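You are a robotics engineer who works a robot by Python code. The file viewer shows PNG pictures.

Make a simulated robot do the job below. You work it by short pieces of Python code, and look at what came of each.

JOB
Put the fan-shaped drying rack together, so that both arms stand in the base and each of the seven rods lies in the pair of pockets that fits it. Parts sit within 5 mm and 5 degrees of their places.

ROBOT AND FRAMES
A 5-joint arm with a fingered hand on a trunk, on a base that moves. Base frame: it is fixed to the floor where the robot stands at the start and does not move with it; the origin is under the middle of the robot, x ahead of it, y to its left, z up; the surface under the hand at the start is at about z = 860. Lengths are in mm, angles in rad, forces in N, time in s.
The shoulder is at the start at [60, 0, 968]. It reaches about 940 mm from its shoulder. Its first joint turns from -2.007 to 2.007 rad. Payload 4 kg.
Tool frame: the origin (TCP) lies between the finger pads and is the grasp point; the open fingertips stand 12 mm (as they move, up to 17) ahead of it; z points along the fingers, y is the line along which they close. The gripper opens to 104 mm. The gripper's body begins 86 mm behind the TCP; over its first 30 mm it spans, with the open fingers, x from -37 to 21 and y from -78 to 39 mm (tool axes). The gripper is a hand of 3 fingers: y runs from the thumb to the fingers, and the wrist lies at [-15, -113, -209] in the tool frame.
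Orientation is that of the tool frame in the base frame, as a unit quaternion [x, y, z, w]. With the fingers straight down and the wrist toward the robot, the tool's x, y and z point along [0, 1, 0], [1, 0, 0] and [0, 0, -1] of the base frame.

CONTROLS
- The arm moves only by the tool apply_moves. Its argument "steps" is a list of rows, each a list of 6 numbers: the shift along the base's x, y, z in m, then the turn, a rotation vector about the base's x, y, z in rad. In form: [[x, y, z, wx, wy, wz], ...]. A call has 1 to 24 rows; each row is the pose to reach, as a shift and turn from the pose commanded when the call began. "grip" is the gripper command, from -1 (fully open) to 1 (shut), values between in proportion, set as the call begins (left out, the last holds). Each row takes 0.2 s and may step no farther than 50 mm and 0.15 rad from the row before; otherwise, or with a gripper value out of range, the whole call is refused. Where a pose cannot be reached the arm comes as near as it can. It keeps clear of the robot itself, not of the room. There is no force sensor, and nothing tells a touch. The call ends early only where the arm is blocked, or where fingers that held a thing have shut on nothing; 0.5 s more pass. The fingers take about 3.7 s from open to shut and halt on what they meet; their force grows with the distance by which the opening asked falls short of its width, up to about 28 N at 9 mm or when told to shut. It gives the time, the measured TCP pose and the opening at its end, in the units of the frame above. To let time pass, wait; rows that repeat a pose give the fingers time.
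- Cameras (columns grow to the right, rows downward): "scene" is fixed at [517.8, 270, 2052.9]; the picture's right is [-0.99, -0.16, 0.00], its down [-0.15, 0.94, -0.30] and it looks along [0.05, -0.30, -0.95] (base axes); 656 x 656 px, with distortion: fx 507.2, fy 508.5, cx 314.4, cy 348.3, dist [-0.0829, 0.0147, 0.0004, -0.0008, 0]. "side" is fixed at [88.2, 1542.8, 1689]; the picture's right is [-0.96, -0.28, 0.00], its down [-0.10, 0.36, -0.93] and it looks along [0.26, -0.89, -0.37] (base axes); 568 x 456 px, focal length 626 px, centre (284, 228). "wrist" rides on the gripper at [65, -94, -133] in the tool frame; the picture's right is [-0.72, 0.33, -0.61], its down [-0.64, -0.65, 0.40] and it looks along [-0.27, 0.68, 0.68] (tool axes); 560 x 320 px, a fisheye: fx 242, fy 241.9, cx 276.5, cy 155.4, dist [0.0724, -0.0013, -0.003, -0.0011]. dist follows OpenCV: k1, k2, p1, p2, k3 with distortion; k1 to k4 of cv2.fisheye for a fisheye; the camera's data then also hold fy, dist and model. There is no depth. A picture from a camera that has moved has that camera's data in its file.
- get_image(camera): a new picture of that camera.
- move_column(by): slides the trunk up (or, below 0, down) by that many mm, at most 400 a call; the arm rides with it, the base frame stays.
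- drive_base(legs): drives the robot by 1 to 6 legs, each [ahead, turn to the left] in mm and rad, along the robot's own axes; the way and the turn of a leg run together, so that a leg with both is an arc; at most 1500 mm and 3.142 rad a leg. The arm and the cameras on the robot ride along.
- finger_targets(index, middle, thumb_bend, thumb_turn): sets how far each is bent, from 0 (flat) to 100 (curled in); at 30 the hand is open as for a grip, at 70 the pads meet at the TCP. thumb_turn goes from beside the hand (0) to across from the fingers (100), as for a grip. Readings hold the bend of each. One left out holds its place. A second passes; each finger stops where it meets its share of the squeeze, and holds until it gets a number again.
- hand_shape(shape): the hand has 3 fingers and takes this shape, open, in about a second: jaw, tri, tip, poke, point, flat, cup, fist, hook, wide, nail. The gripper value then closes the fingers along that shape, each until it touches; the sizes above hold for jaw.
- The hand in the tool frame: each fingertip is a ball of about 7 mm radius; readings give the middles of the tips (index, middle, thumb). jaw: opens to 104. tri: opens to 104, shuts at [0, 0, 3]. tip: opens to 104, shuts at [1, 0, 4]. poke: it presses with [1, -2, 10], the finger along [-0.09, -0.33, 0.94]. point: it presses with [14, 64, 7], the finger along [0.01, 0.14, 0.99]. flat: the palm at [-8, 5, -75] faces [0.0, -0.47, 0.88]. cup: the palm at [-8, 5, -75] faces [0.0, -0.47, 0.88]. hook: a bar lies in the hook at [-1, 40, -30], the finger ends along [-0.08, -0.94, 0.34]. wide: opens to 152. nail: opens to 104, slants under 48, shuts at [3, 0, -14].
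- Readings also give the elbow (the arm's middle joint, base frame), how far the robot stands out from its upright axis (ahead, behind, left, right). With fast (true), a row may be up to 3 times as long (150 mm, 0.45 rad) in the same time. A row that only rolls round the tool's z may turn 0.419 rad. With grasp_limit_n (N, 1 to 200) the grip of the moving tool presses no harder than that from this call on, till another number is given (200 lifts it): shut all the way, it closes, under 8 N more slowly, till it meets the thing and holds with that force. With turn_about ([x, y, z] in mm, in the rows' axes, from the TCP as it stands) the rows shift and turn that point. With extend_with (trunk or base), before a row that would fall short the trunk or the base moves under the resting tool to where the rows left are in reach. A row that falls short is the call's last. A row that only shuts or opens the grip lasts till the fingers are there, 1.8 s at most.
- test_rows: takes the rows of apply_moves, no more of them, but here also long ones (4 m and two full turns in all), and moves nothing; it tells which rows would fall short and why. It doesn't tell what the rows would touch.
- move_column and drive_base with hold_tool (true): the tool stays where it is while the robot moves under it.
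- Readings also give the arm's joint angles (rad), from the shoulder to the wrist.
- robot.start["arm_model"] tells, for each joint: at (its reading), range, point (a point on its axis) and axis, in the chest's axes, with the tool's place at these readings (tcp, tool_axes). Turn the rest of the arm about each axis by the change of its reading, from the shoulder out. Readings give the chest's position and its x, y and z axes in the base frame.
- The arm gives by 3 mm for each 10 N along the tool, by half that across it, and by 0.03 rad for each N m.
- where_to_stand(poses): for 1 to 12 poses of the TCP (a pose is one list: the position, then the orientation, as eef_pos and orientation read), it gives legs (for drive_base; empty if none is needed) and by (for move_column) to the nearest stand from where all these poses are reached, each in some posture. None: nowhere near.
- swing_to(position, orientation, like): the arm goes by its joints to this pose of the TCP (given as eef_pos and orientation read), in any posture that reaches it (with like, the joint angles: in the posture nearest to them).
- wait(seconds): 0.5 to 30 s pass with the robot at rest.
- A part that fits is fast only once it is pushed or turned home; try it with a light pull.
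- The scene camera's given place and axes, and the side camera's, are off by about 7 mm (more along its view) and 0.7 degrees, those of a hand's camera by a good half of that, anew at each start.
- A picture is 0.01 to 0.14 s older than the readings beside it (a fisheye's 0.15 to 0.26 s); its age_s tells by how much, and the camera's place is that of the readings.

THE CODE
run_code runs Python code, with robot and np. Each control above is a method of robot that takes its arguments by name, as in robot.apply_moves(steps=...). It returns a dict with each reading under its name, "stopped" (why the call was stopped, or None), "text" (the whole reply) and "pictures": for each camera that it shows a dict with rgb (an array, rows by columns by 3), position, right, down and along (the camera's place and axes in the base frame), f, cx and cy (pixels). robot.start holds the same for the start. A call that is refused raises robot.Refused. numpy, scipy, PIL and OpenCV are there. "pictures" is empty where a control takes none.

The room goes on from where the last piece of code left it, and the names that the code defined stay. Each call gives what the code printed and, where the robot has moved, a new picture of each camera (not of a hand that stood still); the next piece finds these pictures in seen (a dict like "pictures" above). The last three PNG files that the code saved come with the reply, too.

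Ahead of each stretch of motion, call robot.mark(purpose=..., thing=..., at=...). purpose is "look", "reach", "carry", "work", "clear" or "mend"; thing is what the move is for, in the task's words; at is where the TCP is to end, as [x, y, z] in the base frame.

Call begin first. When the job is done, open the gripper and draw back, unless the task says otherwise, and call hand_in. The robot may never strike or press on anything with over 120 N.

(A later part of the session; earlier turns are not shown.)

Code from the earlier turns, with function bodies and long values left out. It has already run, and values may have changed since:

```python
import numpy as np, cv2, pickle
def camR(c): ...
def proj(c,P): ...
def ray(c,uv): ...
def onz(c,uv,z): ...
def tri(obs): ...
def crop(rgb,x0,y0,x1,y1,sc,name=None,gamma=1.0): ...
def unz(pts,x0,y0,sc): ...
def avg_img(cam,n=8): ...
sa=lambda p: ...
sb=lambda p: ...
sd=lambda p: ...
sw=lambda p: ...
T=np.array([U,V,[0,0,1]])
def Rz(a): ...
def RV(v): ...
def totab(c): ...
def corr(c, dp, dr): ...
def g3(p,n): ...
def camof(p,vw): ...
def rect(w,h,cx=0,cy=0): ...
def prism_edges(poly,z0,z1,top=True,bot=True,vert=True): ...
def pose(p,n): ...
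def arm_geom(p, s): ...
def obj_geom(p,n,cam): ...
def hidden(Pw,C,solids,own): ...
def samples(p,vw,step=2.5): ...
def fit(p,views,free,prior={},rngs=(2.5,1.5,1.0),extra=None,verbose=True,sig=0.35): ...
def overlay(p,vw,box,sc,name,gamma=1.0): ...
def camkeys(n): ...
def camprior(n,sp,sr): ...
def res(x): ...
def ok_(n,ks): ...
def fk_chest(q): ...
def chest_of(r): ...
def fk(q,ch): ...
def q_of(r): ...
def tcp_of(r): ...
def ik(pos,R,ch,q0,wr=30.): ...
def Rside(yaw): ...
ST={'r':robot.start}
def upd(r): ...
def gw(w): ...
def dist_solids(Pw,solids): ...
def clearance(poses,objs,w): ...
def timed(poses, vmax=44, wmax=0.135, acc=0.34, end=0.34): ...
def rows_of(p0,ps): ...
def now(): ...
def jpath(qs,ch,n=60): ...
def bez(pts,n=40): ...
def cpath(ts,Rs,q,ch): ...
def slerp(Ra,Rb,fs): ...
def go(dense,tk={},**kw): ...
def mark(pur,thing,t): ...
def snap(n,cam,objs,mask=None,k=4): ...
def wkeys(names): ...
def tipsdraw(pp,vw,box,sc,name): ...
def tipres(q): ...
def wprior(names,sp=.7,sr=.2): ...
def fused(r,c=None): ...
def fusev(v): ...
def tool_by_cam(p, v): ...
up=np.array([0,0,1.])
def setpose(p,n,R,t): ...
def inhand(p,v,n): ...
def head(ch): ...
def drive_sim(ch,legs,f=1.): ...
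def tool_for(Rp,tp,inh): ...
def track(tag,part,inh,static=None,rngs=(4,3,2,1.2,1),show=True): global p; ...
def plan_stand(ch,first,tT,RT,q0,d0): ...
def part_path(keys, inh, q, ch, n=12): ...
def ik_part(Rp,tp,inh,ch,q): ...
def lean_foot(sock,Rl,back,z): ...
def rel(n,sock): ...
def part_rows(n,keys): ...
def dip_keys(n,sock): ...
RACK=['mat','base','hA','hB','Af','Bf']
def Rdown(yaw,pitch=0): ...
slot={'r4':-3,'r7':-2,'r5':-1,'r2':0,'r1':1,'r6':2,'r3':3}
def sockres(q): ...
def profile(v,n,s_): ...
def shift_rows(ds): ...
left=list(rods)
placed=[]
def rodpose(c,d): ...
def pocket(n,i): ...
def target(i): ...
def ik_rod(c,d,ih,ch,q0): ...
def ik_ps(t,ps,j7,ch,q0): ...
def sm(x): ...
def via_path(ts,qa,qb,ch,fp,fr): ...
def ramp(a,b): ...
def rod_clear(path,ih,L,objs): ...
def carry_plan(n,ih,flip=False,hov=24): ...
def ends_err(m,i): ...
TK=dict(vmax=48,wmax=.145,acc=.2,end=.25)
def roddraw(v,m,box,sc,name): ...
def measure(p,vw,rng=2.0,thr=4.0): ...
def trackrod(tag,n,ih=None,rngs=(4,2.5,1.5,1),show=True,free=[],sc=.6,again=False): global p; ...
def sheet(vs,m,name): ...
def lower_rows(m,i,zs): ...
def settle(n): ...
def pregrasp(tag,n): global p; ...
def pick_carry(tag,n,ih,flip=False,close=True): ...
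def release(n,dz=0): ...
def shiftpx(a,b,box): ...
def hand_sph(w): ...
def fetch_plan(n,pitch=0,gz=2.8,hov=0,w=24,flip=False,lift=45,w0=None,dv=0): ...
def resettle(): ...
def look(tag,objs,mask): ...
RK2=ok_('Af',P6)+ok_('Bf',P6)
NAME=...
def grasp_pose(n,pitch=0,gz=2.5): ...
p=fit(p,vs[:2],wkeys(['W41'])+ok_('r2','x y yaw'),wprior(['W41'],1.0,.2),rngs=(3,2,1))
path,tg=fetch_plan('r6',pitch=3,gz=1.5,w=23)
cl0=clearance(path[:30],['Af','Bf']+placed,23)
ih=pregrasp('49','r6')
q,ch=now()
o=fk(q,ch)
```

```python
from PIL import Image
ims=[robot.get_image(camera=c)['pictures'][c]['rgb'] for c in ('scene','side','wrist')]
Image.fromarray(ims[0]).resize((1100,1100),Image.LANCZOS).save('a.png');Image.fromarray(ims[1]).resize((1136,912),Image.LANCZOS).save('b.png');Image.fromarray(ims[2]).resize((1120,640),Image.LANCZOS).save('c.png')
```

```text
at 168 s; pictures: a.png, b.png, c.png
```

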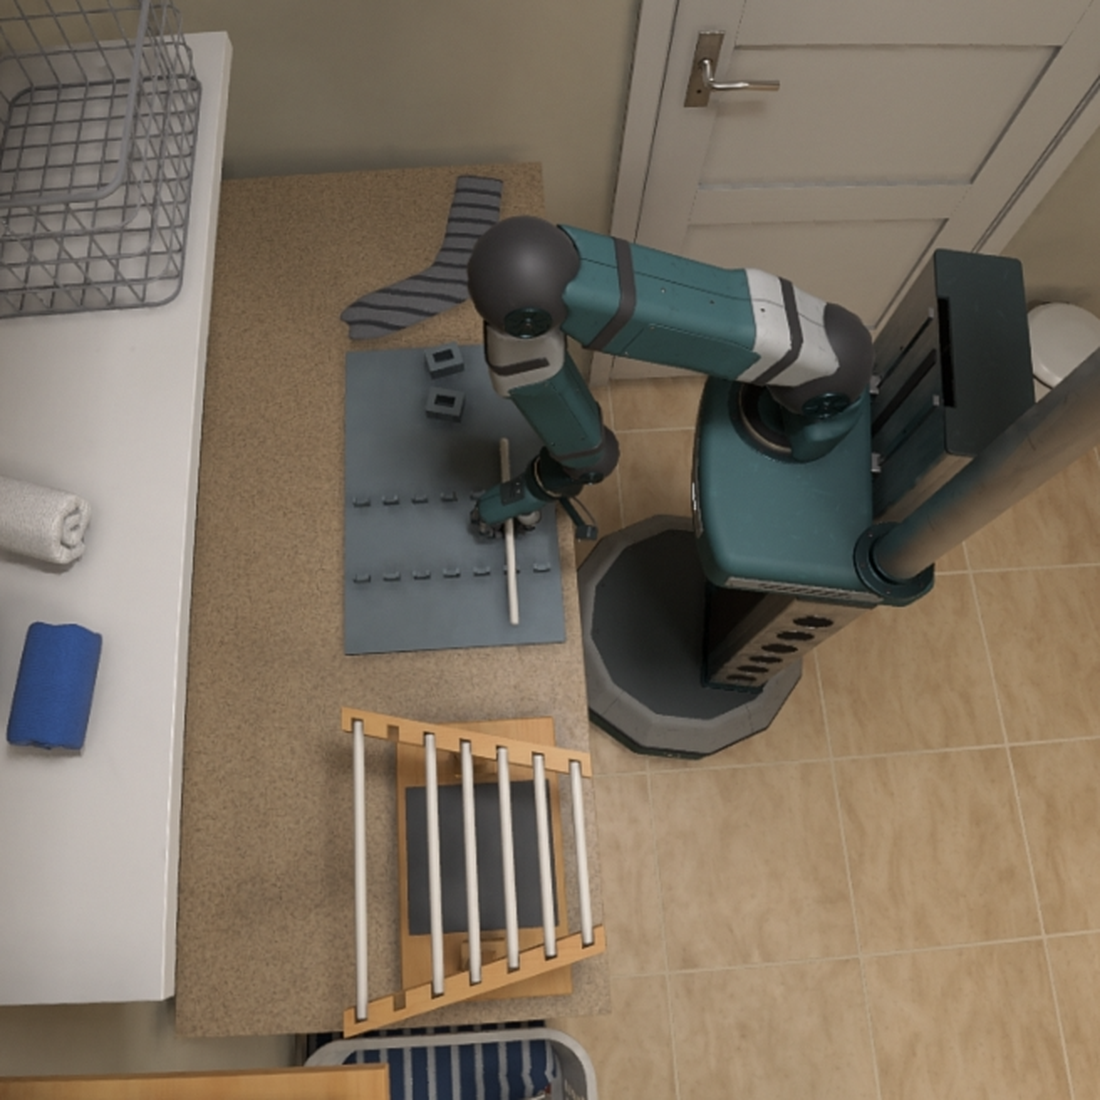

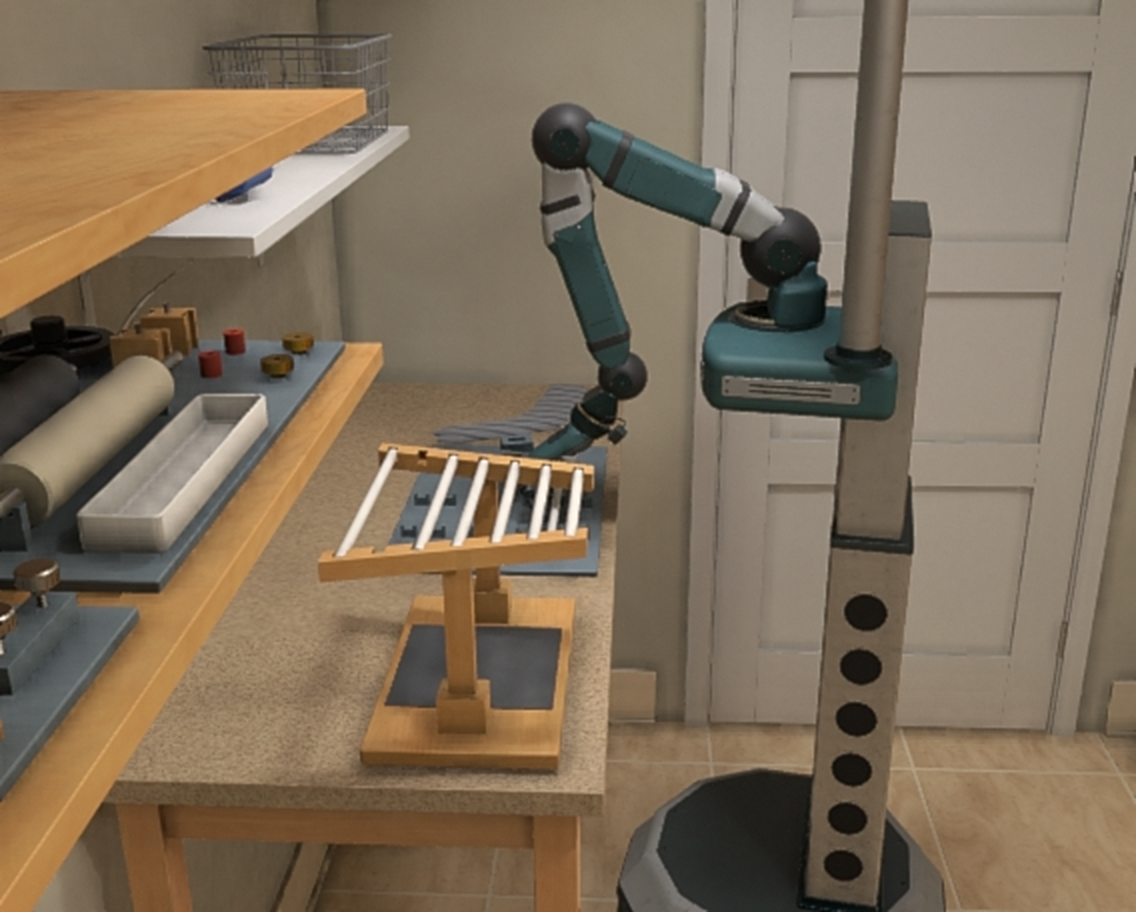

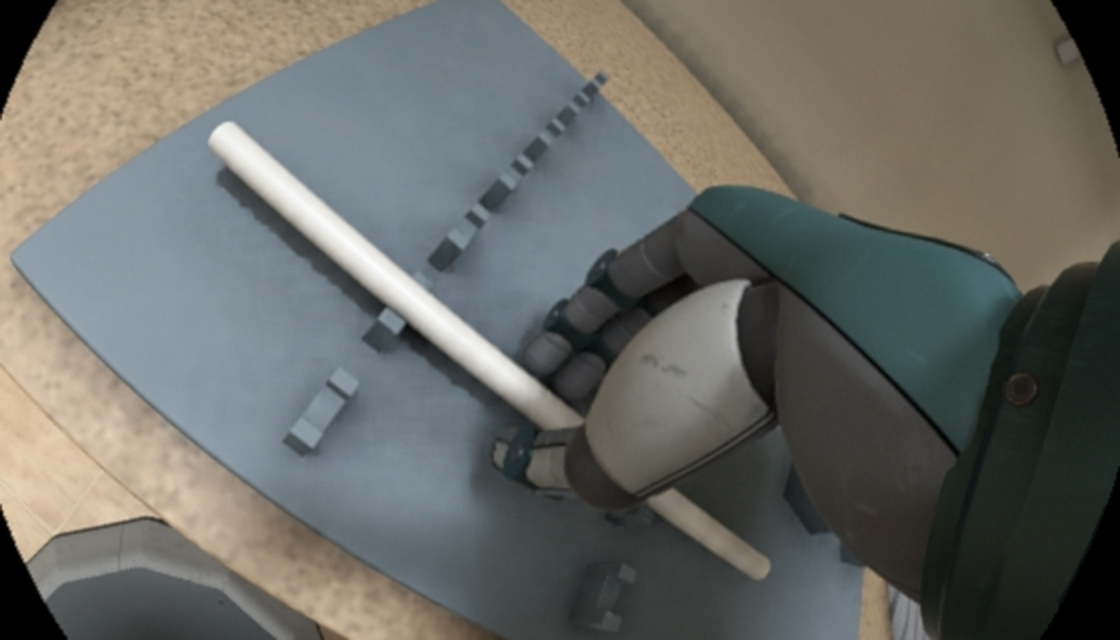

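```python
q,ch=now(); t0,R0=fk(q,ch)[:2]
# plan the lift first (no motion)
tg=t0+np.array([1.,0,-.8]); top=np.array([615,-293.6,1170.])
ts=bez([tg,tg+[0,0,70],tg+[25,0,170],top],40)
ps0=q[1]+q[2]+q[3]; qq=q; path=[]
for k,t in enumerate(ts):
    f=np.clip((t[2]-tg[2]-25)/(top[2]-tg[2]-25),0,1); qq=ik_ps(t,ps0+(2.44-ps0)*f,q[4],ch,qq); path.append(fk(qq,ch)[:2])
print(qq,path[-1][0])
rows=rows_of(path[0],timed(path,**TK)); print(len(rows)); tr_=robot.test_rows(steps=rows); print(tr_['text'])
print(NAME['r6'])
```

```text
[-0.17 -0.05  2.55  0.01 -0.  ] [ 615.11 -293.59 1170.03]
10
every row is in reach
fingertips at the last pose, as now bent (base frame): [[681.0, -141.0, 1167.0], [685.0, -157.0, 1167.0], [645.0, -156.0, 1168.0]]
rod of 290 mm
at 168 s; pictures: scene, wrist, side
```

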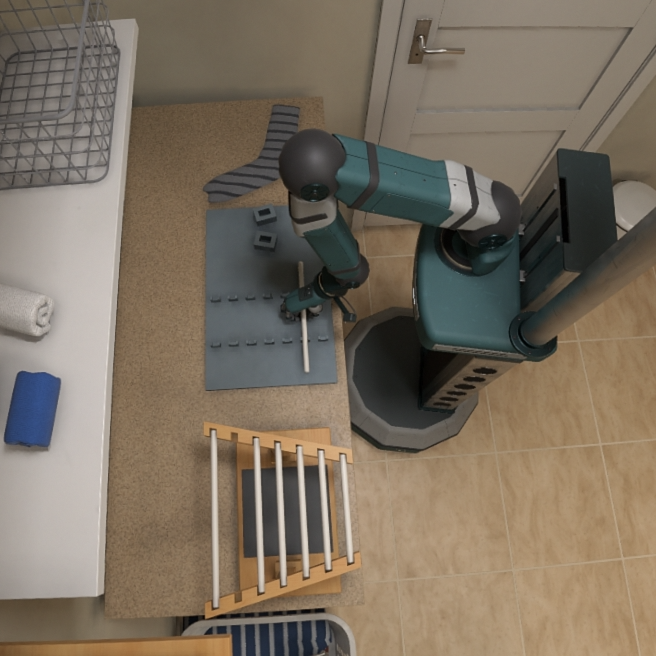

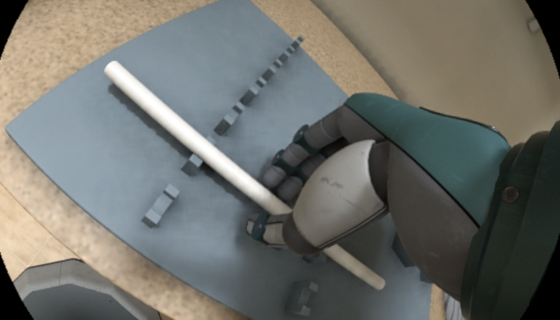

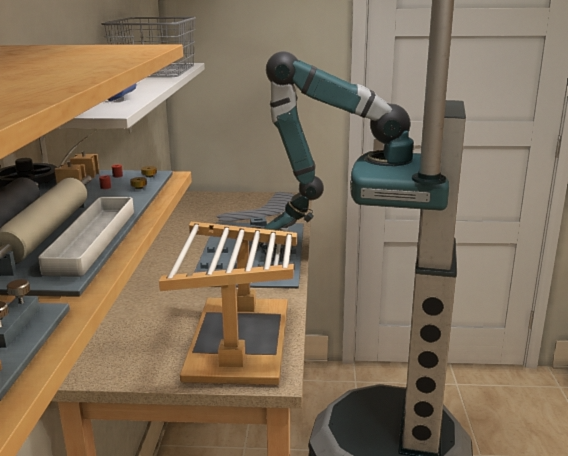

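```python
def liftpath(tg,q,ch):
    top=np.array([665,tg[1],1170.])
    ts=bez([tg,tg+[0,0,50],tg+[85,0,70],top],50)
    ps0=q[1]+q[2]+q[3]; qq=q; path=[]; Q=[]
    for k,t in enumerate(ts):
        f=np.clip((t[2]-tg[2]-25)/(top[2]-tg[2]-25),0,1); qq=ik_ps(t,ps0+(2.44-ps0)*f,q[4],ch,qq); path.append(fk(qq,ch)[:2]); Q.append(qq)
    return path,np.array(Q)
path,Q=liftpath(tg,q,ch); print(Q.max(0),Q.min(0)); print([np.round(x[0]-tg,1) for x in path[:8]])
assert Q[:,2].max()<2.545
mark('reach',NAME['r6'],tg)
r=upd(robot.apply_moves(steps=shift_rows([[1.,0,-.8]]),grip=1))
print(r['text'])
```

```text
[-0.17  1.    2.51 -0.07  0.  ] [-0.18  0.07  2.44 -0.94  0.  ]
[array([-0.,  0., -0.]), array([0.1, 0. , 3. ]), array([0.4, 0. , 6. ]), array([ 0.9, -0. ,  8.9]), array([ 1.6,  0. , 11.8]), array([ 2.5, -0. , 14.6]), array([ 3.5, -0. , 17.4]), array([ 4.7,  0. , 20.2])]
t 168.6 stop None tcp [ 568.81 -294.76  889.9 ] w 9.4 bend [67.0, 67.0, 65.0, 100.0] tips [[5.9, 11.7, 4.1], [-10.7, 10.2, 4.8], [0.8, -14.2, 3.3]] q [-0.175, 1.0, 2.473, -0.929, 0.0] chest [ 181.62 -300.79 1300.  ] -9.64
["joints allow a turn about the tool's z of: [0.0, 0.0]"]
time: 168.6
eef_pos: [619.7, -162.5, 889.9]
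orientation: [0.623, 0.782, -0.02, -0.016]
width: 9.4
shape: jaw
bend: [67.0, 67.0, 65.0, 100.0]
fingertips: [[5.9, 11.7, 4.1], [-10.7, 10.2, 4.8], [0.8, -14.2, 3.3]]
joint angles: [-0.175, 1.0, 0.0, 2.473, 0.0, -0.929, 0.0]
elbow: [600.4, -183.4, 1452.4]
joints allow a turn about the tool's z of: [0.0, 0.0]
trunk travel left (down, up): [-813.0, 177.0]
robot x, y, heading: [243.9, -252.8, 0.058]
stands out: [435.0, 286.0, 326.0, 326.0]
chest position: [243.3, -253.5, 1300.0]
chest axes: [[0.9986, 0.0533, -0.0001], [-0.0533, 0.9986, -0.0001], [0.0001, 0.0001, 1.0]]
at 169 s; pictures: scene, wrist, side
```

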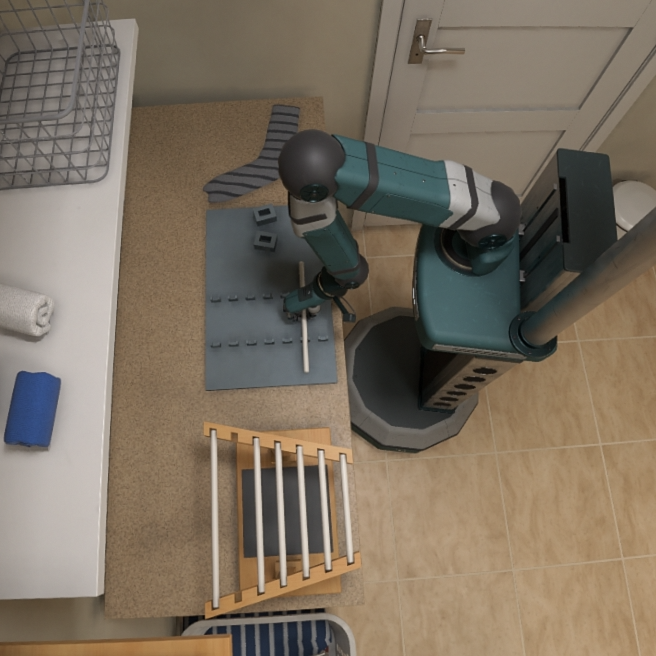

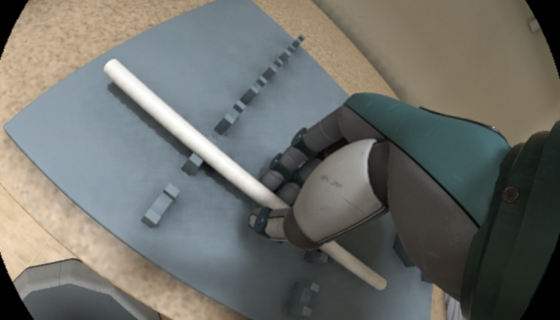

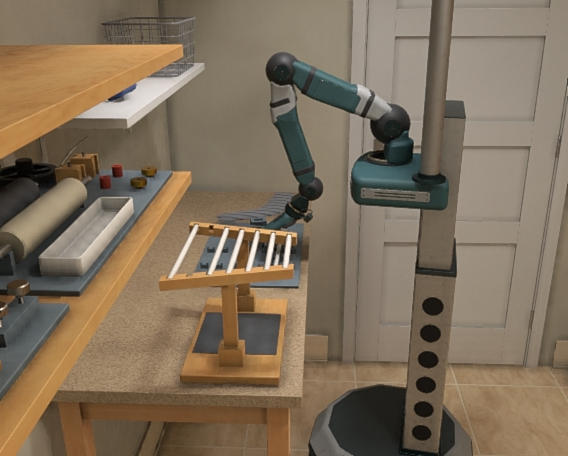

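```python
left.remove('r6')
q,ch=now(); t0,R0=fk(q,ch)[:2]
path,Q=liftpath(t0,q,ch)
mark('carry',NAME['r6'],target(2)[0])
r=go(path,tk=TK)
ih=(np.array([1.,0,0]),np.array([-1.,-1.5,.8]))
ih=trackrod('50','r6',ih,rngs=(7,5,3,2,1.5,1),sc=1.)
print(ih)
```

```text
t 171.0 stop None tcp [ 664.91 -293.66 1170.  ] w 6.3 bend [69.0, 69.0, 66.0, 100.0] tips [[6.3, 8.7, 4.1], [-10.9, 9.6, 4.6], [0.3, -11.8, 2.9]] q [-0.175, 0.066, 2.443, -0.075, -0.003] chest [ 181.4  -300.84 1300.  ] -9.64
["joints allow a turn about the tool's z of: [0.0, 0.0]"]
[(172, 0.08), (525, 0.14), (567, 0.16)]
r6v50_x=662.82(0.23), r6v50_y=-296.83(0.38), r6v50_z=1169.55(0.27), r6v50_yaw=-1.16(0.10), r6v50_tx=1.70(0.10), W50_px=0.90(0.44), W50_py=1.29(0.64), W50_pz=0.28(0.24), W50_rx=0.01(0.08), W50_ry=-0.16(0.05), W50_rz=0.21(0.04)
rod in tool [-2.79 -2.2  -0.22] yaw,pitch [ 1.7  -1.43] tool off [-0.48 -1.11 -0.53] [ 0.25  0.04 -0.06]
(array([ 1.  ,  0.03, -0.02]), array([-2.79, -2.2 , -0.22]))
at 171 s; pictures: scene, wrist, side, a.png
```

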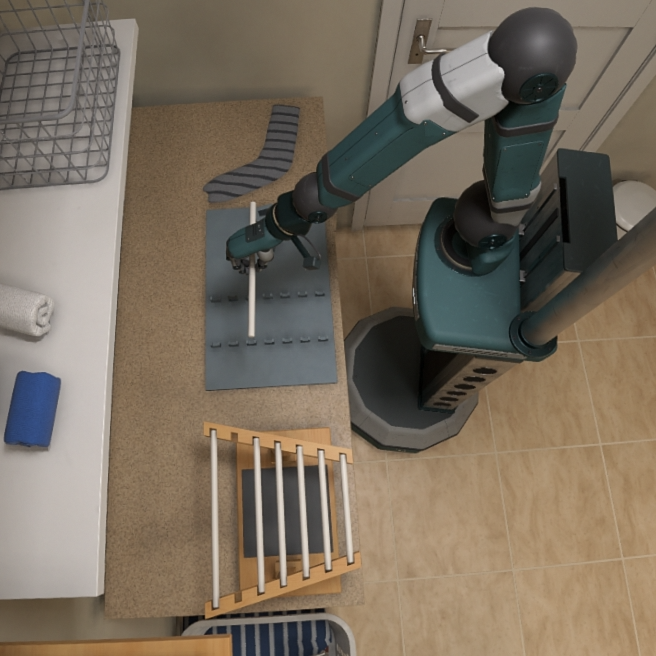

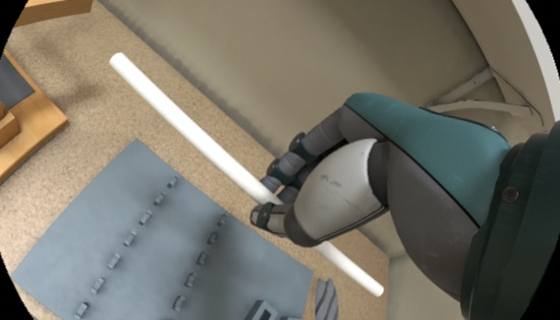

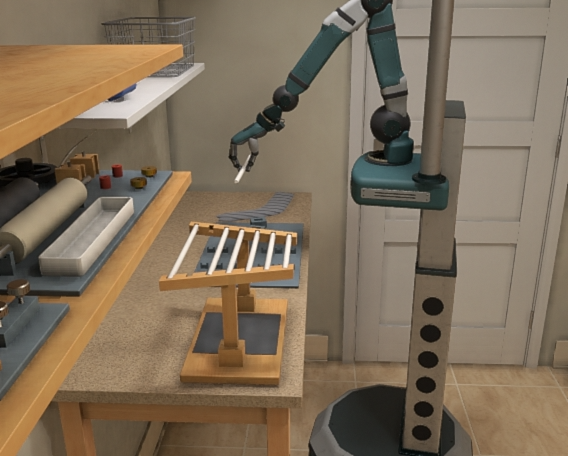

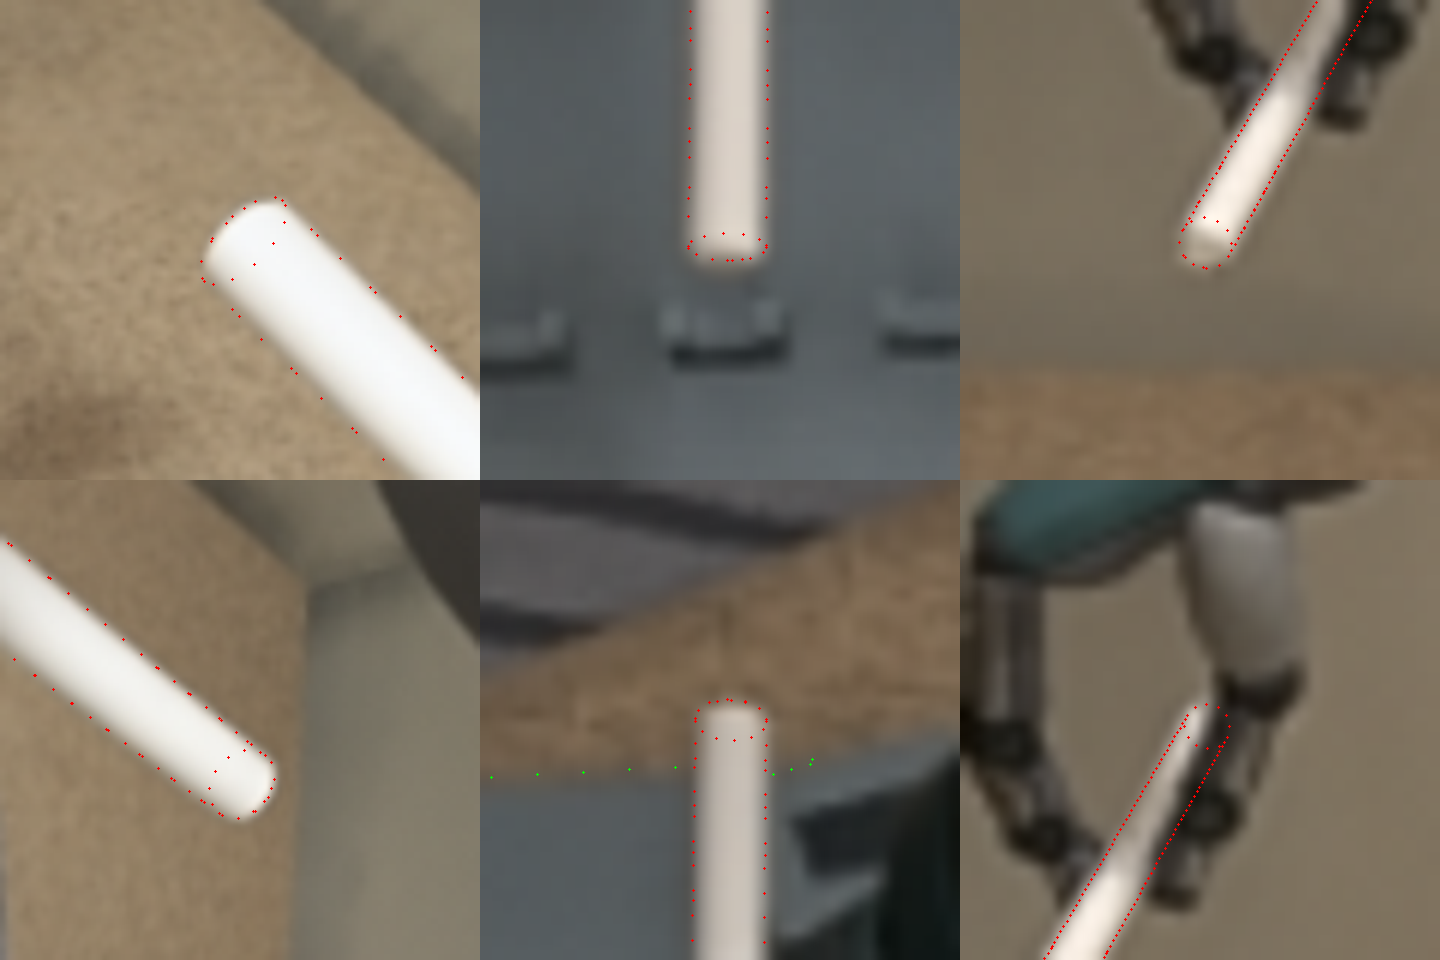

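```python
from scipy.optimize import least_squares
q,ch=now(); c,d=target(2)
def ik_rodps(c,d,ih,ch,q0,ps,wt=.15):
    def fn(x):
        t,R=fk(x,ch)[:2]; dd=R@ih[0]; dd=dd*np.sign(dd@d); e=(dd-d)*145
        return np.r_[t+R@ih[1]-c,e[0],e[2]*wt,(x[1]+x[2]+x[3]-ps)*300]
    o=least_squares(fn,q0); f=o.fun.copy(); f[4]/=wt; return o.x,f
turn=np.radians(91-head(ch))
for pitch in (5,0,-4,-8,-12,-16):
    ps=2.496+np.radians(pitch)
    def g(dist):
        c2=drive_sim(ch,[[0,turn],[dist,0]]); return ik_rodps(c,d,ih,c2,[1.57,.6,1.9,0,0],ps)
    from scipy.optimize import brentq
    dist=brentq(lambda x:g(x)[1][4],300,480); c2=drive_sim(ch,[[0,turn],[dist,0]]); qq,f=g(dist)
    print(pitch,round(dist,1),c2[0],qq,f)
    for w in (10,18,22): print('   ',w,clearance([fk(qq,c2)[:2]],['r1p','r3p','r2p','Af','Bf'],w))
im=seen['side']['rgb']; Image.fromarray(im[125:195,210:280]).resize((980,980),Image.BICUBIC).save('a.png')
print(hand_sph(10))
```

```text
5 389.7 [ 174.6    88.79 1300.  ] [ 1.58  0.5   1.98  0.1  -0.04] [ 0. -0.  0.  0. -0.  0.]
    10 {'r1p': (12.8, 0, 12), 'r3p': (0.4, 0, 7), 'r2p': (50.9, 0, 12)}
    18 {'r1p': (10.0, 0, 12), 'r3p': (-3.3, 0, 7), 'r2p': (47.4, 0, 12)}
    22 {'r1p': (8.7, 0, 12), 'r3p': (-5.2, 0, 7), 'r2p': (45.7, 0, 12)}
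0 389.7 [ 174.6   88.8 1300. ] [ 1.58  0.49  2.05 -0.04 -0.04] [-0. -0. -0.  0.  0.  0.]
    10 {'r1p': (10.9, 0, 12), 'r3p': (1.2, 0, 7), 'r2p': (49.2, 0, 12)}
    18 {'r1p': (7.9, 0, 12), 'r3p': (-2.5, 0, 7), 'r2p': (45.7, 0, 12)}
    22 {'r1p': (6.4, 0, 12), 'r3p': (-4.3, 0, 7), 'r2p': (43.9, 0, 12)}
-4 389.7 [ 174.6    88.81 1300.  ] [ 1.58  0.48  2.1  -0.15 -0.04] [-0.  0.  0.  0.  0.  0.]
    10 {'r1p': (9.5, 0, 12), 'r3p': (2.2, 0, 7), 'r2p': (48.0, 0, 12)}
    18 {'r1p': (6.2, 0, 12), 'r3p': (-1.3, 0, 7), 'r2p': (44.4, 0, 12)}
    22 {'r1p': (4.6, 0, 12), 'r3p': (-2.9, 0, 7), 'r2p': (42.6, 0, 12)}
-8 389.7 [ 174.6    88.83 1300.  ] [ 1.58  0.47  2.15 -0.27 -0.04] [ 0.  0.  0. -0.  0.  0.]
    10 {'r1p': (8.0, 0, 12), 'r3p': (3.3, 0, 7), 'r2p': (46.9, 0, 12)}
    18 {'r1p': (4.6, 0, 12), 'r3p': (0.3, 0, 7), 'r2p': (43.3, 0, 12)}
    22 {'r1p': (3.0, 0, 12), 'r3p': (-1.1, 0, 7), 'r2p': (41.5, 0, 12)}
-12 389.8 [ 174.6    88.85 1300.  ] [ 1.58  0.48  2.2  -0.39 -0.04] [-0.  0.  0. -0. -0.  0.]
    10 {'r1p': (6.7, 0, 12), 'r3p': (4.7, 0, 7), 'r2p': (43.6, 0, 11)}
    18 {'r1p': (3.2, 0, 12), 'r3p': (2.0, 0, 7), 'r2p': (42.2, 0, 12)}
    22 {'r1p': (1.4, 0, 12), 'r3p': (0.9, 0, 7), 'r2p': (40.5, 0, 12)}
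-16 389.8 [ 174.6    88.88 1300.  ] [ 1.58  0.49  2.24 -0.51 -0.04] [ 0.  0. -0.  0.  0.  0.]
    10 {'r1p': (5.5, 0, 12), 'r3p': (6.2, 0, 7), 'r2p': (39.5, 0, 11)}
    18 {'r1p': (1.9, 0, 12), 'r3p': (3.8, 0, 7), 'r2p': (38.1, 0, 11)}
    22 {'r1p': (0.1, 0, 12), 'r3p': (2.9, 0, 7), 'r2p': (37.5, 0, 11)}
[[ -15.   -113.   -209.     38.  ]
 [ -15.    -80.   -165.     42.  ]
 [ -15.    -60.   -138.     42.  ]
 [ -12.    -35.   -110.     32.  ]
 [  -8.     -5.    -88.     30.  ]
 [  -5.     25.    -70.     26.  ]
 [   0.     34.77  -35.     12.  ]
 [   0.     21.19   -8.     10.  ]
 [   6.     12.3     4.      7.  ]
 [ -11.     12.3     4.      7.  ]
 [   0.    -35.    -85.     20.  ]
 [   0.    -26.92  -55.     14.  ]
 [   0.    -18.07  -16.     10.  ]
 [   0.    -13.8     3.      7.  ]
 [  65.    -94.   -133.     22.  ]]
at 171 s; pictures: a.png
```

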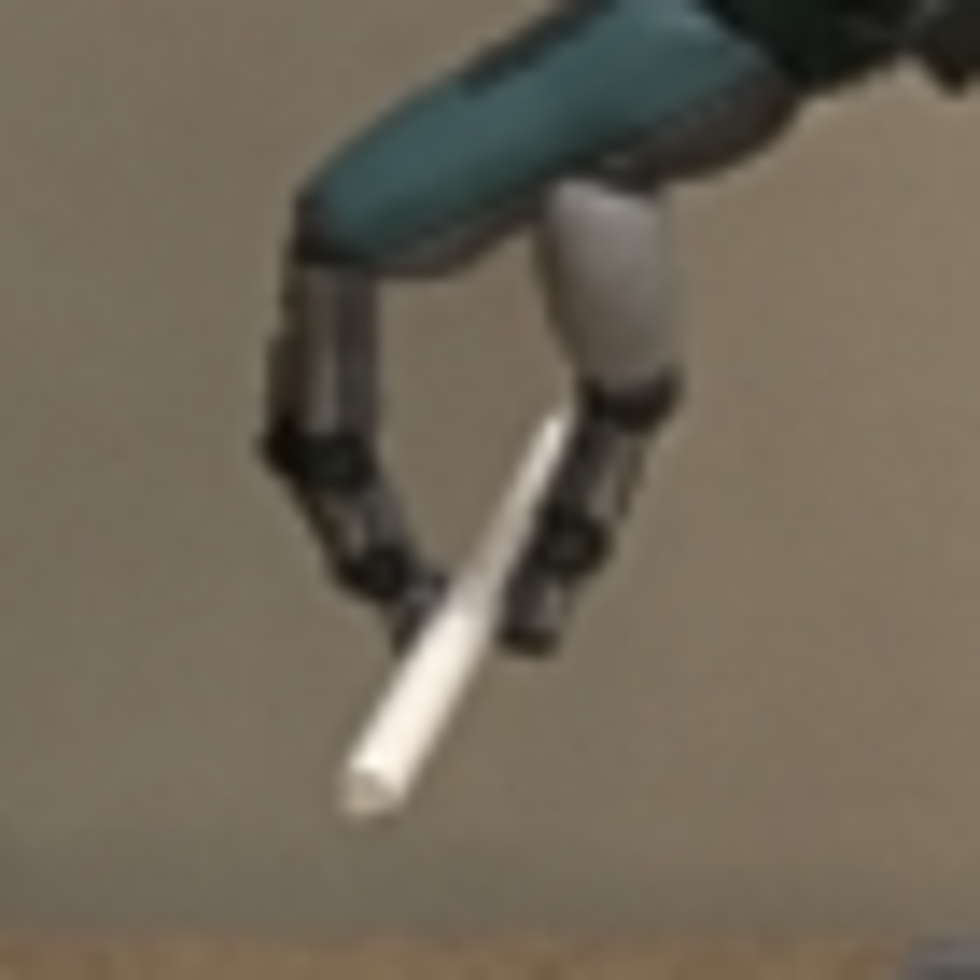

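```python
cam=seen['side']; q,ch=now(); t,R=fk(q,ch)[:2]
def ray(px,py):
    dv=np.array(cam['along'])+np.array(cam['right'])*(px-cam['cx'])/cam['f']+np.array(cam['down'])*(py-cam['cy'])/cam['f']
    return T@np.array(cam['position']),T@dv
def tool_pt(X,Y,x):
    o,dv=ray(210+X/14,125+Y/14); o=R.T@(o-t); dv=R.T@dv; s=(x-o[0])/dv[0]; return o+s*dv
endA=ih[1]+145*ih[0]; off=endA-tool_pt(368,790,endA[0]); print('off',off)
for n,X,Y,x in (('DIP',385,572,14),('DIP outer',352,590,6),('DIP mid outer',335,575,-11),('PIP',340,462,14),('thumb IP',572,543,9),('thumb IP outer',607,550,0),('thumb tip outer',555,648,0),('thumb tip c',527,625,0),('index outer',395,640,6)):
    print(n,tool_pt(X,Y,x)+off)
```

```text
off [-0.    4.55 -5.42]
DIP [14.   14.69 -9.81]
DIP outer [ 6.   22.45 -2.91]
DIP mid outer [-11.    28.18  -0.77]
PIP [ 14.    24.9  -32.94]
thumb IP [  9.   -23.92 -17.63]
thumb IP outer [ -0.   -30.57 -13.99]
thumb tip outer [ -0.   -20.43   8.38]
thumb tip c [ -0.   -14.29   3.77]
index outer [ 6.   12.99  7.37]
at 171 s; pictures: none, as the robot has not moved
```

```python
mark('carry',NAME['r6'],target(2)[0])
r=upd(robot.drive_base(legs=[[0,float(turn)],[390.,0]]))
print(r['text'])
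```

```text
t 177.8 stop None tcp [  67.    560.69 1169.7 ] w 6.2 bend [70.0, 70.0, 66.0, 100.0] tips [[5.8, 8.2, 4.2], [-12.2, 7.3, 4.5], [0.1, -13.5, 3.0]] q [-0.175, 0.066, 2.443, -0.073, -0.003] chest [ 170.14   87.23 1298.6 ] 91.73
time: 177.8
eef_pos: [-57.9, 561.7, 1169.7]
orientation: [-0.212, 0.977, 0.03, -0.006]
width: 6.2
shape: jaw
bend: [70.0, 70.0, 66.0, 100.0]
fingertips: [[5.8, 8.2, 4.2], [-12.2, 7.3, 4.5], [0.1, -13.5, 3.0]]
joint angles: [-0.175, 0.066, 0.0, 2.443, 0.0, -0.073, -0.003]
elbow: [107.8, 236.5, 1636.1]
trunk travel left (down, up): [-813.0, 177.0]
robot x, y, heading: [146.5, 120.8, 1.823]
stands out: [524.0, 286.0, 326.0, 326.0]
chest position: [146.8, 122.5, 1298.6]
chest axes: [[-0.2492, 0.9684, 0.0009], [-0.9684, -0.2492, -0.0001], [0.0002, -0.0009, 1.0]]
at 178 s; pictures: scene, wrist, side
```

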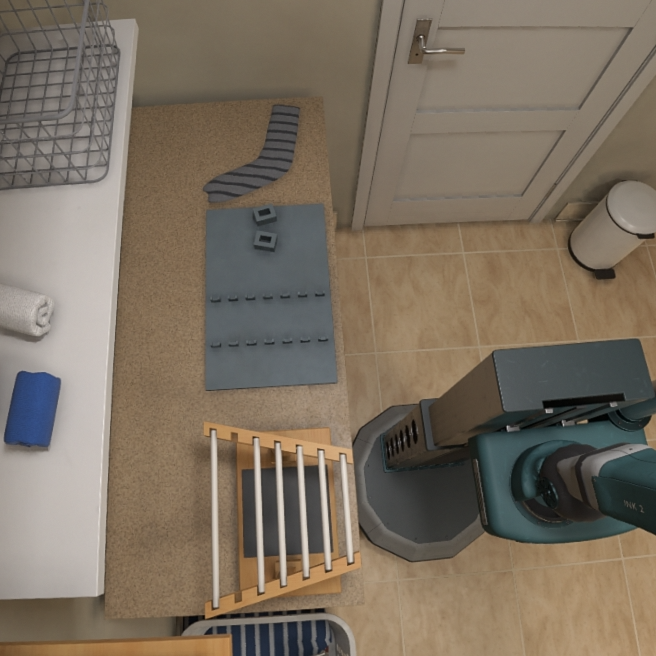

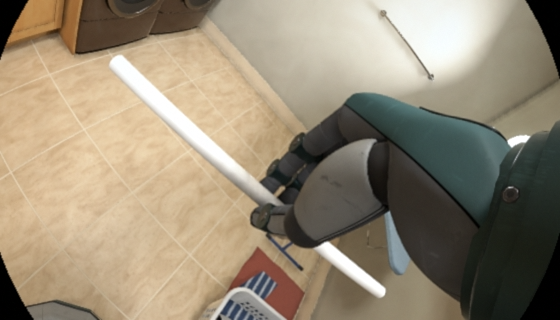

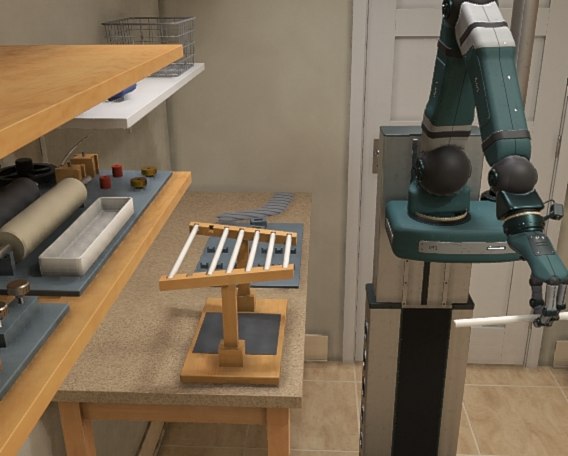

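```python
r=robot.get_image(camera='wrist'); print(r['text'])
try: upd(r)
except Exception as e: print('upd',e)
try:
    ih2=trackrod('51','r6',ih,rngs=(7,5,3,2,1.5,1),sc=1.)
except Exception as e:
    import traceback; traceback.print_exc()
print(now())
```

```text
taken
upd 'eef_pos'
Traceback (most recent call last):
  File "code95", line 5, in <module>
    ih2=trackrod('51','r6',ih,rngs=(7,5,3,2,1.5,1),sc=1.)
  File "<string>", line 42, in trackrod
  File "code72", line 9, in look
    v=snap(a+tag,c,objs,mask if c=='wrist' else None); v['skip']=['mat']+list(placed); vs.append(v)
  File "code11", line 8, in snap
    r=ST['r']; t,R=tcp_of(r); hs=hand_sph(r['width']); C=list(hs[:,:3]@R.T+t); rad=list(hs[:,3]+2)
                   ~~~~~~^^^
  File "<string>", line 16, in tcp_of
KeyError: 'eef_pos'
Traceback (most recent call last):
  File "code95", line 8, in <module>
    print(now())
          ~~~^^
KeyError: 'chest axes'
at 178 s; pictures: none, as the robot has not moved
```

```python
tr_=robot.test_rows(steps=[[0,0,0,0,0,0]]); print(tr_.keys()); print(tr_['text']); print(ST.keys())
r0={'time':177.8,'eef_pos':[-57.9,561.7,1169.7],'orientation':[-0.212,0.977,0.03,-0.006],'width':6.2,'shape':'jaw','bend':[70.,70.,66.,100.],'fingertips':[[5.8,8.2,4.2],[-12.2,7.3,4.5],[0.1,-13.5,3.0]],'joint angles':[-0.175,0.066,0.0,2.443,0.0,-0.073,-0.003],'elbow':[107.8,236.5,1636.1],'robot x, y, heading':[146.5,120.8,1.823],'chest position':[146.8,122.5,1298.6],'chest axes':[[-0.2492,0.9684,0.0009],[-0.9684,-0.2492,-0.0001],[0.0002,-0.0009,1.0]],'stopped':None,'text':'','pictures':{}}
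upd(r0)
print({k:v for k,v in r['pictures']['wrist'].items() if k!='rgb'}); print({k:v for k,v in seen['wrist'].items() if k!='rgb'})
ih2=trackrod('51','r6',ih,rngs=(7,5,3,2,1.5,1),sc=1.)
q,ch=now(); t,R=fk(q,ch)[:2]; print(T.T@(t+R@[65,-94,-133]))
```

```text
dict_keys(['stopped', 'text', 'every row is in reach', 'fingertips at the last pose, as now bent (base frame)', 'pictures'])
every row is in reach
fingertips at the last pose, as now bent (base frame): [[-67.0, 568.0, 1166.0], [-51.0, 575.0, 1166.0], [-53.0, 551.0, 1166.0]]
dict_keys(['r'])
t 177.8 stop None tcp [  67.    560.69 1169.7 ] w 6.2 bend [70.0, 70.0, 66.0, 100.0] tips [[5.8, 8.2, 4.2], [-12.2, 7.3, 4.5], [0.1, -13.5, 3.0]] q [-0.175, 0.066, 2.443, -0.073, -0.003] chest [ 170.14   87.23 1298.6 ] 91.73
['']
{'position': array([ -73.4,  441.9, 1296.5]), 'right': array([0.53, 0.56, 0.63]), 'down': array([ 0.84, -0.3 , -0.44]), 'along': array([-0.05,  0.77, -0.64]), 'f': 242.0, 'cx': 276.5, 'cy': 155.4, 'fy': 241.9, 'dist': array([ 0.07, -0.  , -0.  , -0.  ]), 'model': 'fisheye', 'age_s': 0.189}
{'position': array([ -73.4,  441.9, 1296.5]), 'right': array([0.53, 0.56, 0.63]), 'down': array([ 0.84, -0.3 , -0.44]), 'along': array([-0.05,  0.77, -0.64]), 'f': 242.0, 'cx': 276.5, 'cy': 155.4, 'fy': 241.9, 'dist': array([ 0.07, -0.  , -0.  , -0.  ]), 'model': 'fisheye', 'age_s': 0.189}
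[(80, 0.04), (555, 0.13), (572, 0.17)]
r6v51_x=66.89(0.68), r6v51_y=559.00(1.44), r6v51_z=1169.79(1.01), r6v51_yaw=-80.46(0.33), r6v51_tx=7.78(2.20), W51_px=-1.05(1.32), W51_py=-2.02(1.07), W51_pz=-0.40(0.79), W51_rx=0.17(0.23), W51_ry=-0.08(0.23), W51_rz=-0.03(0.25)
rod in tool [-1.79 -2.45  0.15] yaw,pitch [2.44 0.04] tool off [-2.74  0.41  0.52] [0.05 0.09 0.16]
[ -74.89  441.93 1296.65]
at 178 s; pictures: scene, wrist, side, a.png
```

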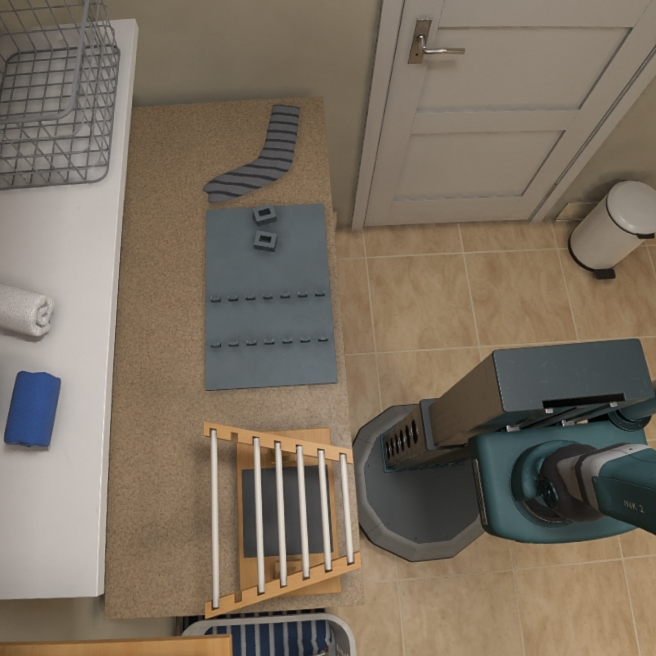

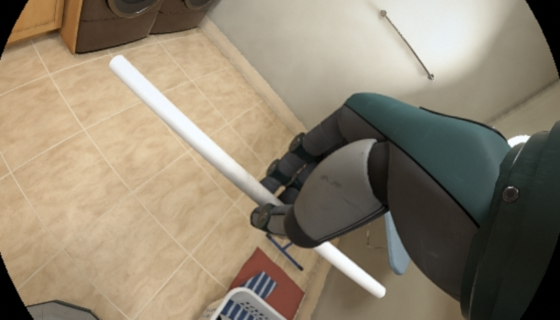

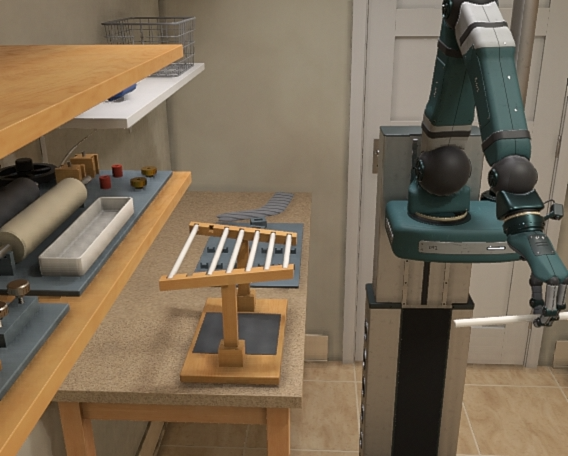

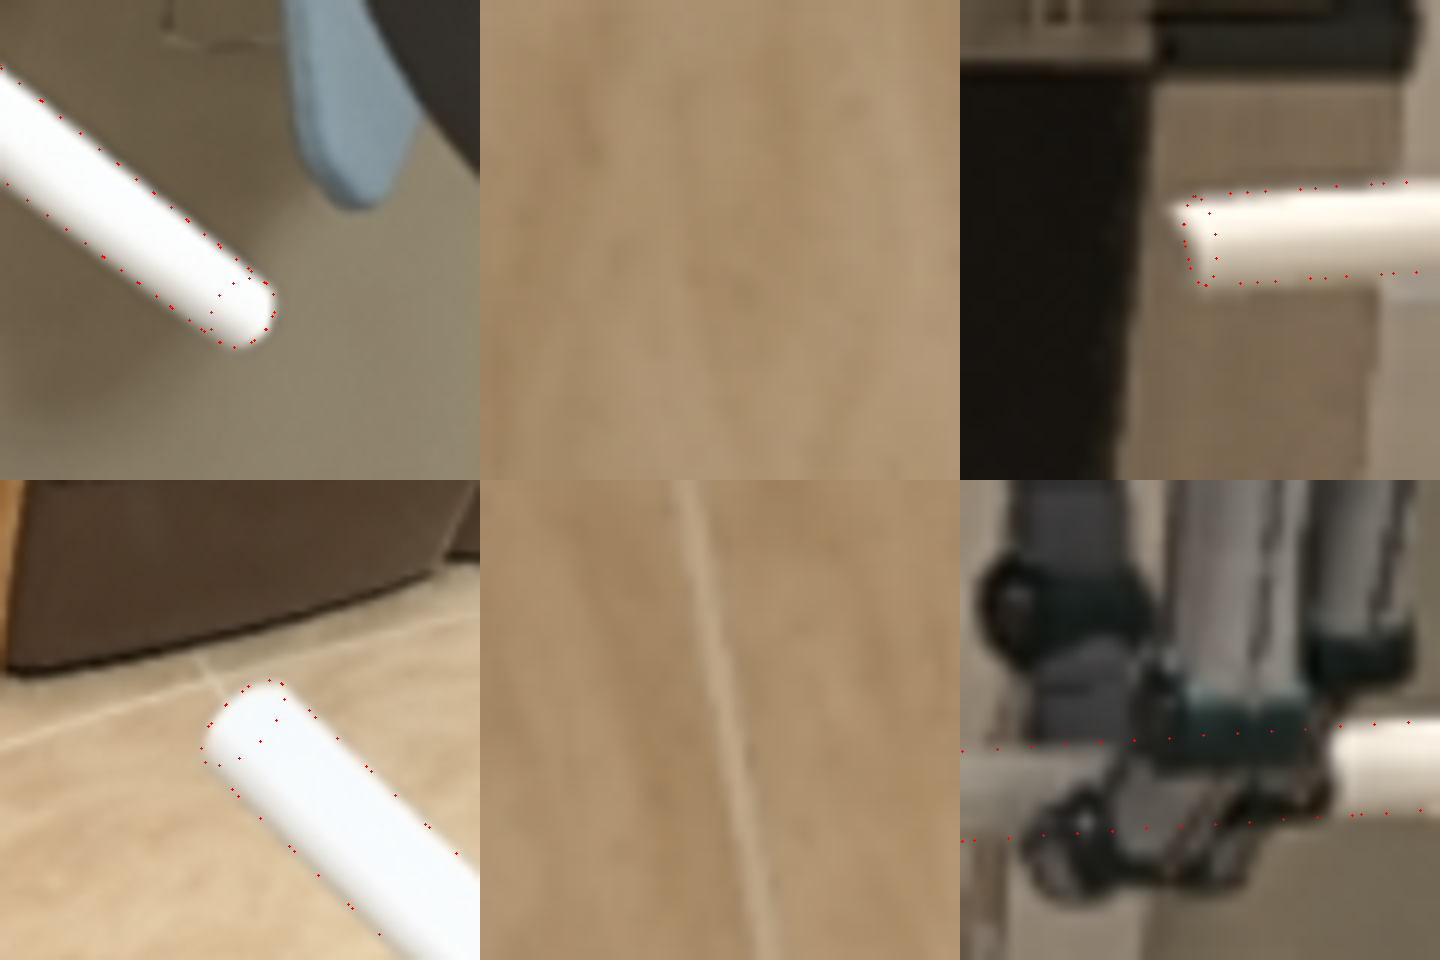

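```python
q,ch=now(); PS=2.496+np.radians(-5)
for nm,h in (('ih',ih),('ih2',ih2)):
    for dd in (-30,-20,-10,0,10):
        c2=drive_sim(ch,[[dd,0]]); print(nm,dd,*ik_rodps(c,d,h,c2,[1.57,.6,1.9,0,0],PS,wt=.05))
qb,f=ik_rodps(c+26*up,d,ih2,ch,[1.57,.6,1.9,0,0],PS,wt=.05)
qv,_=ik_rodps(c+75*up,d,ih2,ch,qb,PS,wt=.05)
qm=q.copy(); qm[0]=.75
path=jpath([q,qm,qv,qb],ch,80)
print([np.round(x[0]) for x in path[::6]])
objs=['Af','Bf']+placed
print(clearance(path,objs,10)); print(rod_clear(path,ih2,290,objs))
ps_=timed(path,**TK); print(len(ps_))
```

```text
ih -30 [ 1.54  0.48  2.1  -0.17  0.03] [ 0.   -0.   -0.   -0.01  6.96  0.  ]
ih -20 [ 1.56  0.48  2.1  -0.17  0.01] [ 0.   -0.    0.   -0.01  4.76  0.  ]
ih -10 [ 1.57  0.48  2.1  -0.17 -0.01] [ 0.   -0.    0.   -0.01  2.55  0.  ]
ih 0 [ 1.59  0.48  2.1  -0.17 -0.03] [ 0.   -0.    0.   -0.    0.35  0.  ]
ih 10 [ 1.61  0.48  2.1  -0.17 -0.06] [ 0.    0.    0.    0.   -1.86  0.  ]
ih2 -30 [ 1.54  0.48  2.1  -0.17  0.01] [ 0.   -0.   -0.   -0.    1.44  0.  ]
ih2 -20 [ 1.56  0.48  2.1  -0.17 -0.01] [-0.    0.    0.    0.   -0.77 -0.  ]
ih2 -10 [ 1.57  0.48  2.1  -0.17 -0.03] [-0.    0.   -0.    0.01 -2.97 -0.  ]
ih2 0 [ 1.59  0.48  2.1  -0.17 -0.06] [-0.    0.   -0.    0.01 -5.18  0.  ]
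ih2 10 [ 1.61  0.48  2.1  -0.17 -0.08] [ 0.    0.    0.    0.02 -7.38  0.  ]
[array([  67.,  561., 1170.]), array([ 155.,  575., 1170.]), array([ 243.,  574., 1171.]), array([ 329.,  559., 1171.]), array([ 409.,  530., 1172.]), array([ 481.,  490., 1172.]), array([ 544.,  442., 1172.]), array([ 596.,  389., 1170.]), array([ 636.,  334., 1167.]), array([ 666.,  282., 1163.]), array([ 687.,  237., 1157.]), array([ 701.,  200., 1150.]), array([ 708.,  176., 1141.]), array([ 710.,  166., 1131.])]
{'orange': (24.9, 51, 4), 'Af': (42.0, 54, 13), 'r1p': (21.4, 79, 13), 'r2p': (46.5, 52, 13), 'r3p': (19.1, 79, 9)}
{'Af': (8.4, 79), 'r1p': (31.8, 79), 'Bf': (18.5, 79), 'r3p': (31.5, 79)}
22
at 178 s; pictures: none, as the robot has not moved
```

```python
ihm=((ih[0]+2*ih2[0])/np.linalg.norm(ih[0]+2*ih2[0]),(ih[1]+ih2[1])/2)
qb,f=ik_rodps(c+26*up,d,ihm,ch,[1.57,.6,1.9,0,0],PS,wt=.05)
qv,_=ik_rodps(c+75*up,d,ihm,ch,qb,PS,wt=.05)
qm=q.copy(); qm[0]=.7; qn=q.copy(); qn[0]=1.6
path=jpath([q,qm,qn,qv,qb],ch,90)
cl=clearance(path,objs,10); rc=rod_clear(path,ihm,290,objs); print(cl,rc,len(timed(path,**TK)))
assert cl.get('orange',(99,))[0]>45 and min(v[0] for v in rc.values())>7
mark('carry',NAME['r6'],c)
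r=go(path,tk=TK)
ih=trackrod('52','r6',ihm,rngs=(7,5,3,2,1.5,1),free=RK2,sc=1.); ends_err('r6v52',2)
```

```text
{'Af': (50.0, 50, 13), 'orange': (42.2, 48, 5), 'r2p': (49.4, 58, 13), 'r5p': (53.0, 48, 13), 'r1p': (21.2, 89, 13), 'r3p': (19.1, 89, 9)} {'Af': (10.3, 89), 'r1p': (32.5, 89), 'Bf': (16.6, 89), 'r3p': (32.3, 89)} 21
Traceback (most recent call last):
  File "code98", line 7, in <module>
    assert cl.get('orange',(99,))[0]>45 and min(v[0] for v in rc.values())>7
           ^^^^^^^^^^^^^^^^^^^^^^^^^^^^^^^^^^^^^^^^^^^^^^^^^^^^^^^^^^^^^^^^^
AssertionError
at 178 s; pictures: none, as the robot has not moved
```

```python
mark('carry',NAME['r6'],c)
r=go(path,tk=TK)
ih=trackrod('52','r6',ihm,rngs=(7,5,3,2,1.5,1),free=RK2,sc=1.); ends_err('r6v52',2)
```

```text
t 182.6 stop None tcp [ 710.47  166.89 1129.8 ] w 6.2 bend [70.0, 70.0, 66.0, 100.0] tips [[5.8, 8.2, 4.2], [-12.2, 7.3, 4.5], [0.1, -13.5, 3.0]] q [1.592, 0.424, 2.091, -0.105, -0.051] chest [ 170.54   88.57 1300.5 ] 91.73
["joints allow a turn about the tool's z of: [0.0, 0.0]"]
[(448, 0.11), (434, 0.14), (546, 0.16)]
r6v52_x=707.59(0.15), r6v52_y=165.49(0.23), r6v52_z=1131.43(0.19), r6v52_yaw=0.94(0.10), r6v52_tx=-0.81(0.11), W52_px=-0.59(0.14), W52_py=-2.38(0.15), W52_pz=-1.19(0.12), W52_rx=0.06(0.03), W52_ry=-0.02(0.03), W52_rz=0.06(0.02), Af_x=626.98(0.10), Af_y=288.46(0.16), Af_z=887.53(0.09), Af_yaw=0.38(0.03), Af_tx=0.04(0.05), Af_ty=-0.04(0.03), Bf_x=628.94(0.14), Bf_y=38.57(0.16), Bf_z=887.24(0.13), Bf_yaw=0.32(0.07), Bf_tx=0.11(0.05), Bf_ty=0.05(0.05)
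rod in tool [-3.75 -3.5  -0.62] yaw,pitch [ 1.84 -0.85] tool off [0.42 2.52 1.39] [ 0.08 -0.05  0.01]
end A [-1.51 -1.85 26.09] end B [ 0.71  5.38 30.66]
at 183 s; pictures: scene, wrist, side, a.png
```

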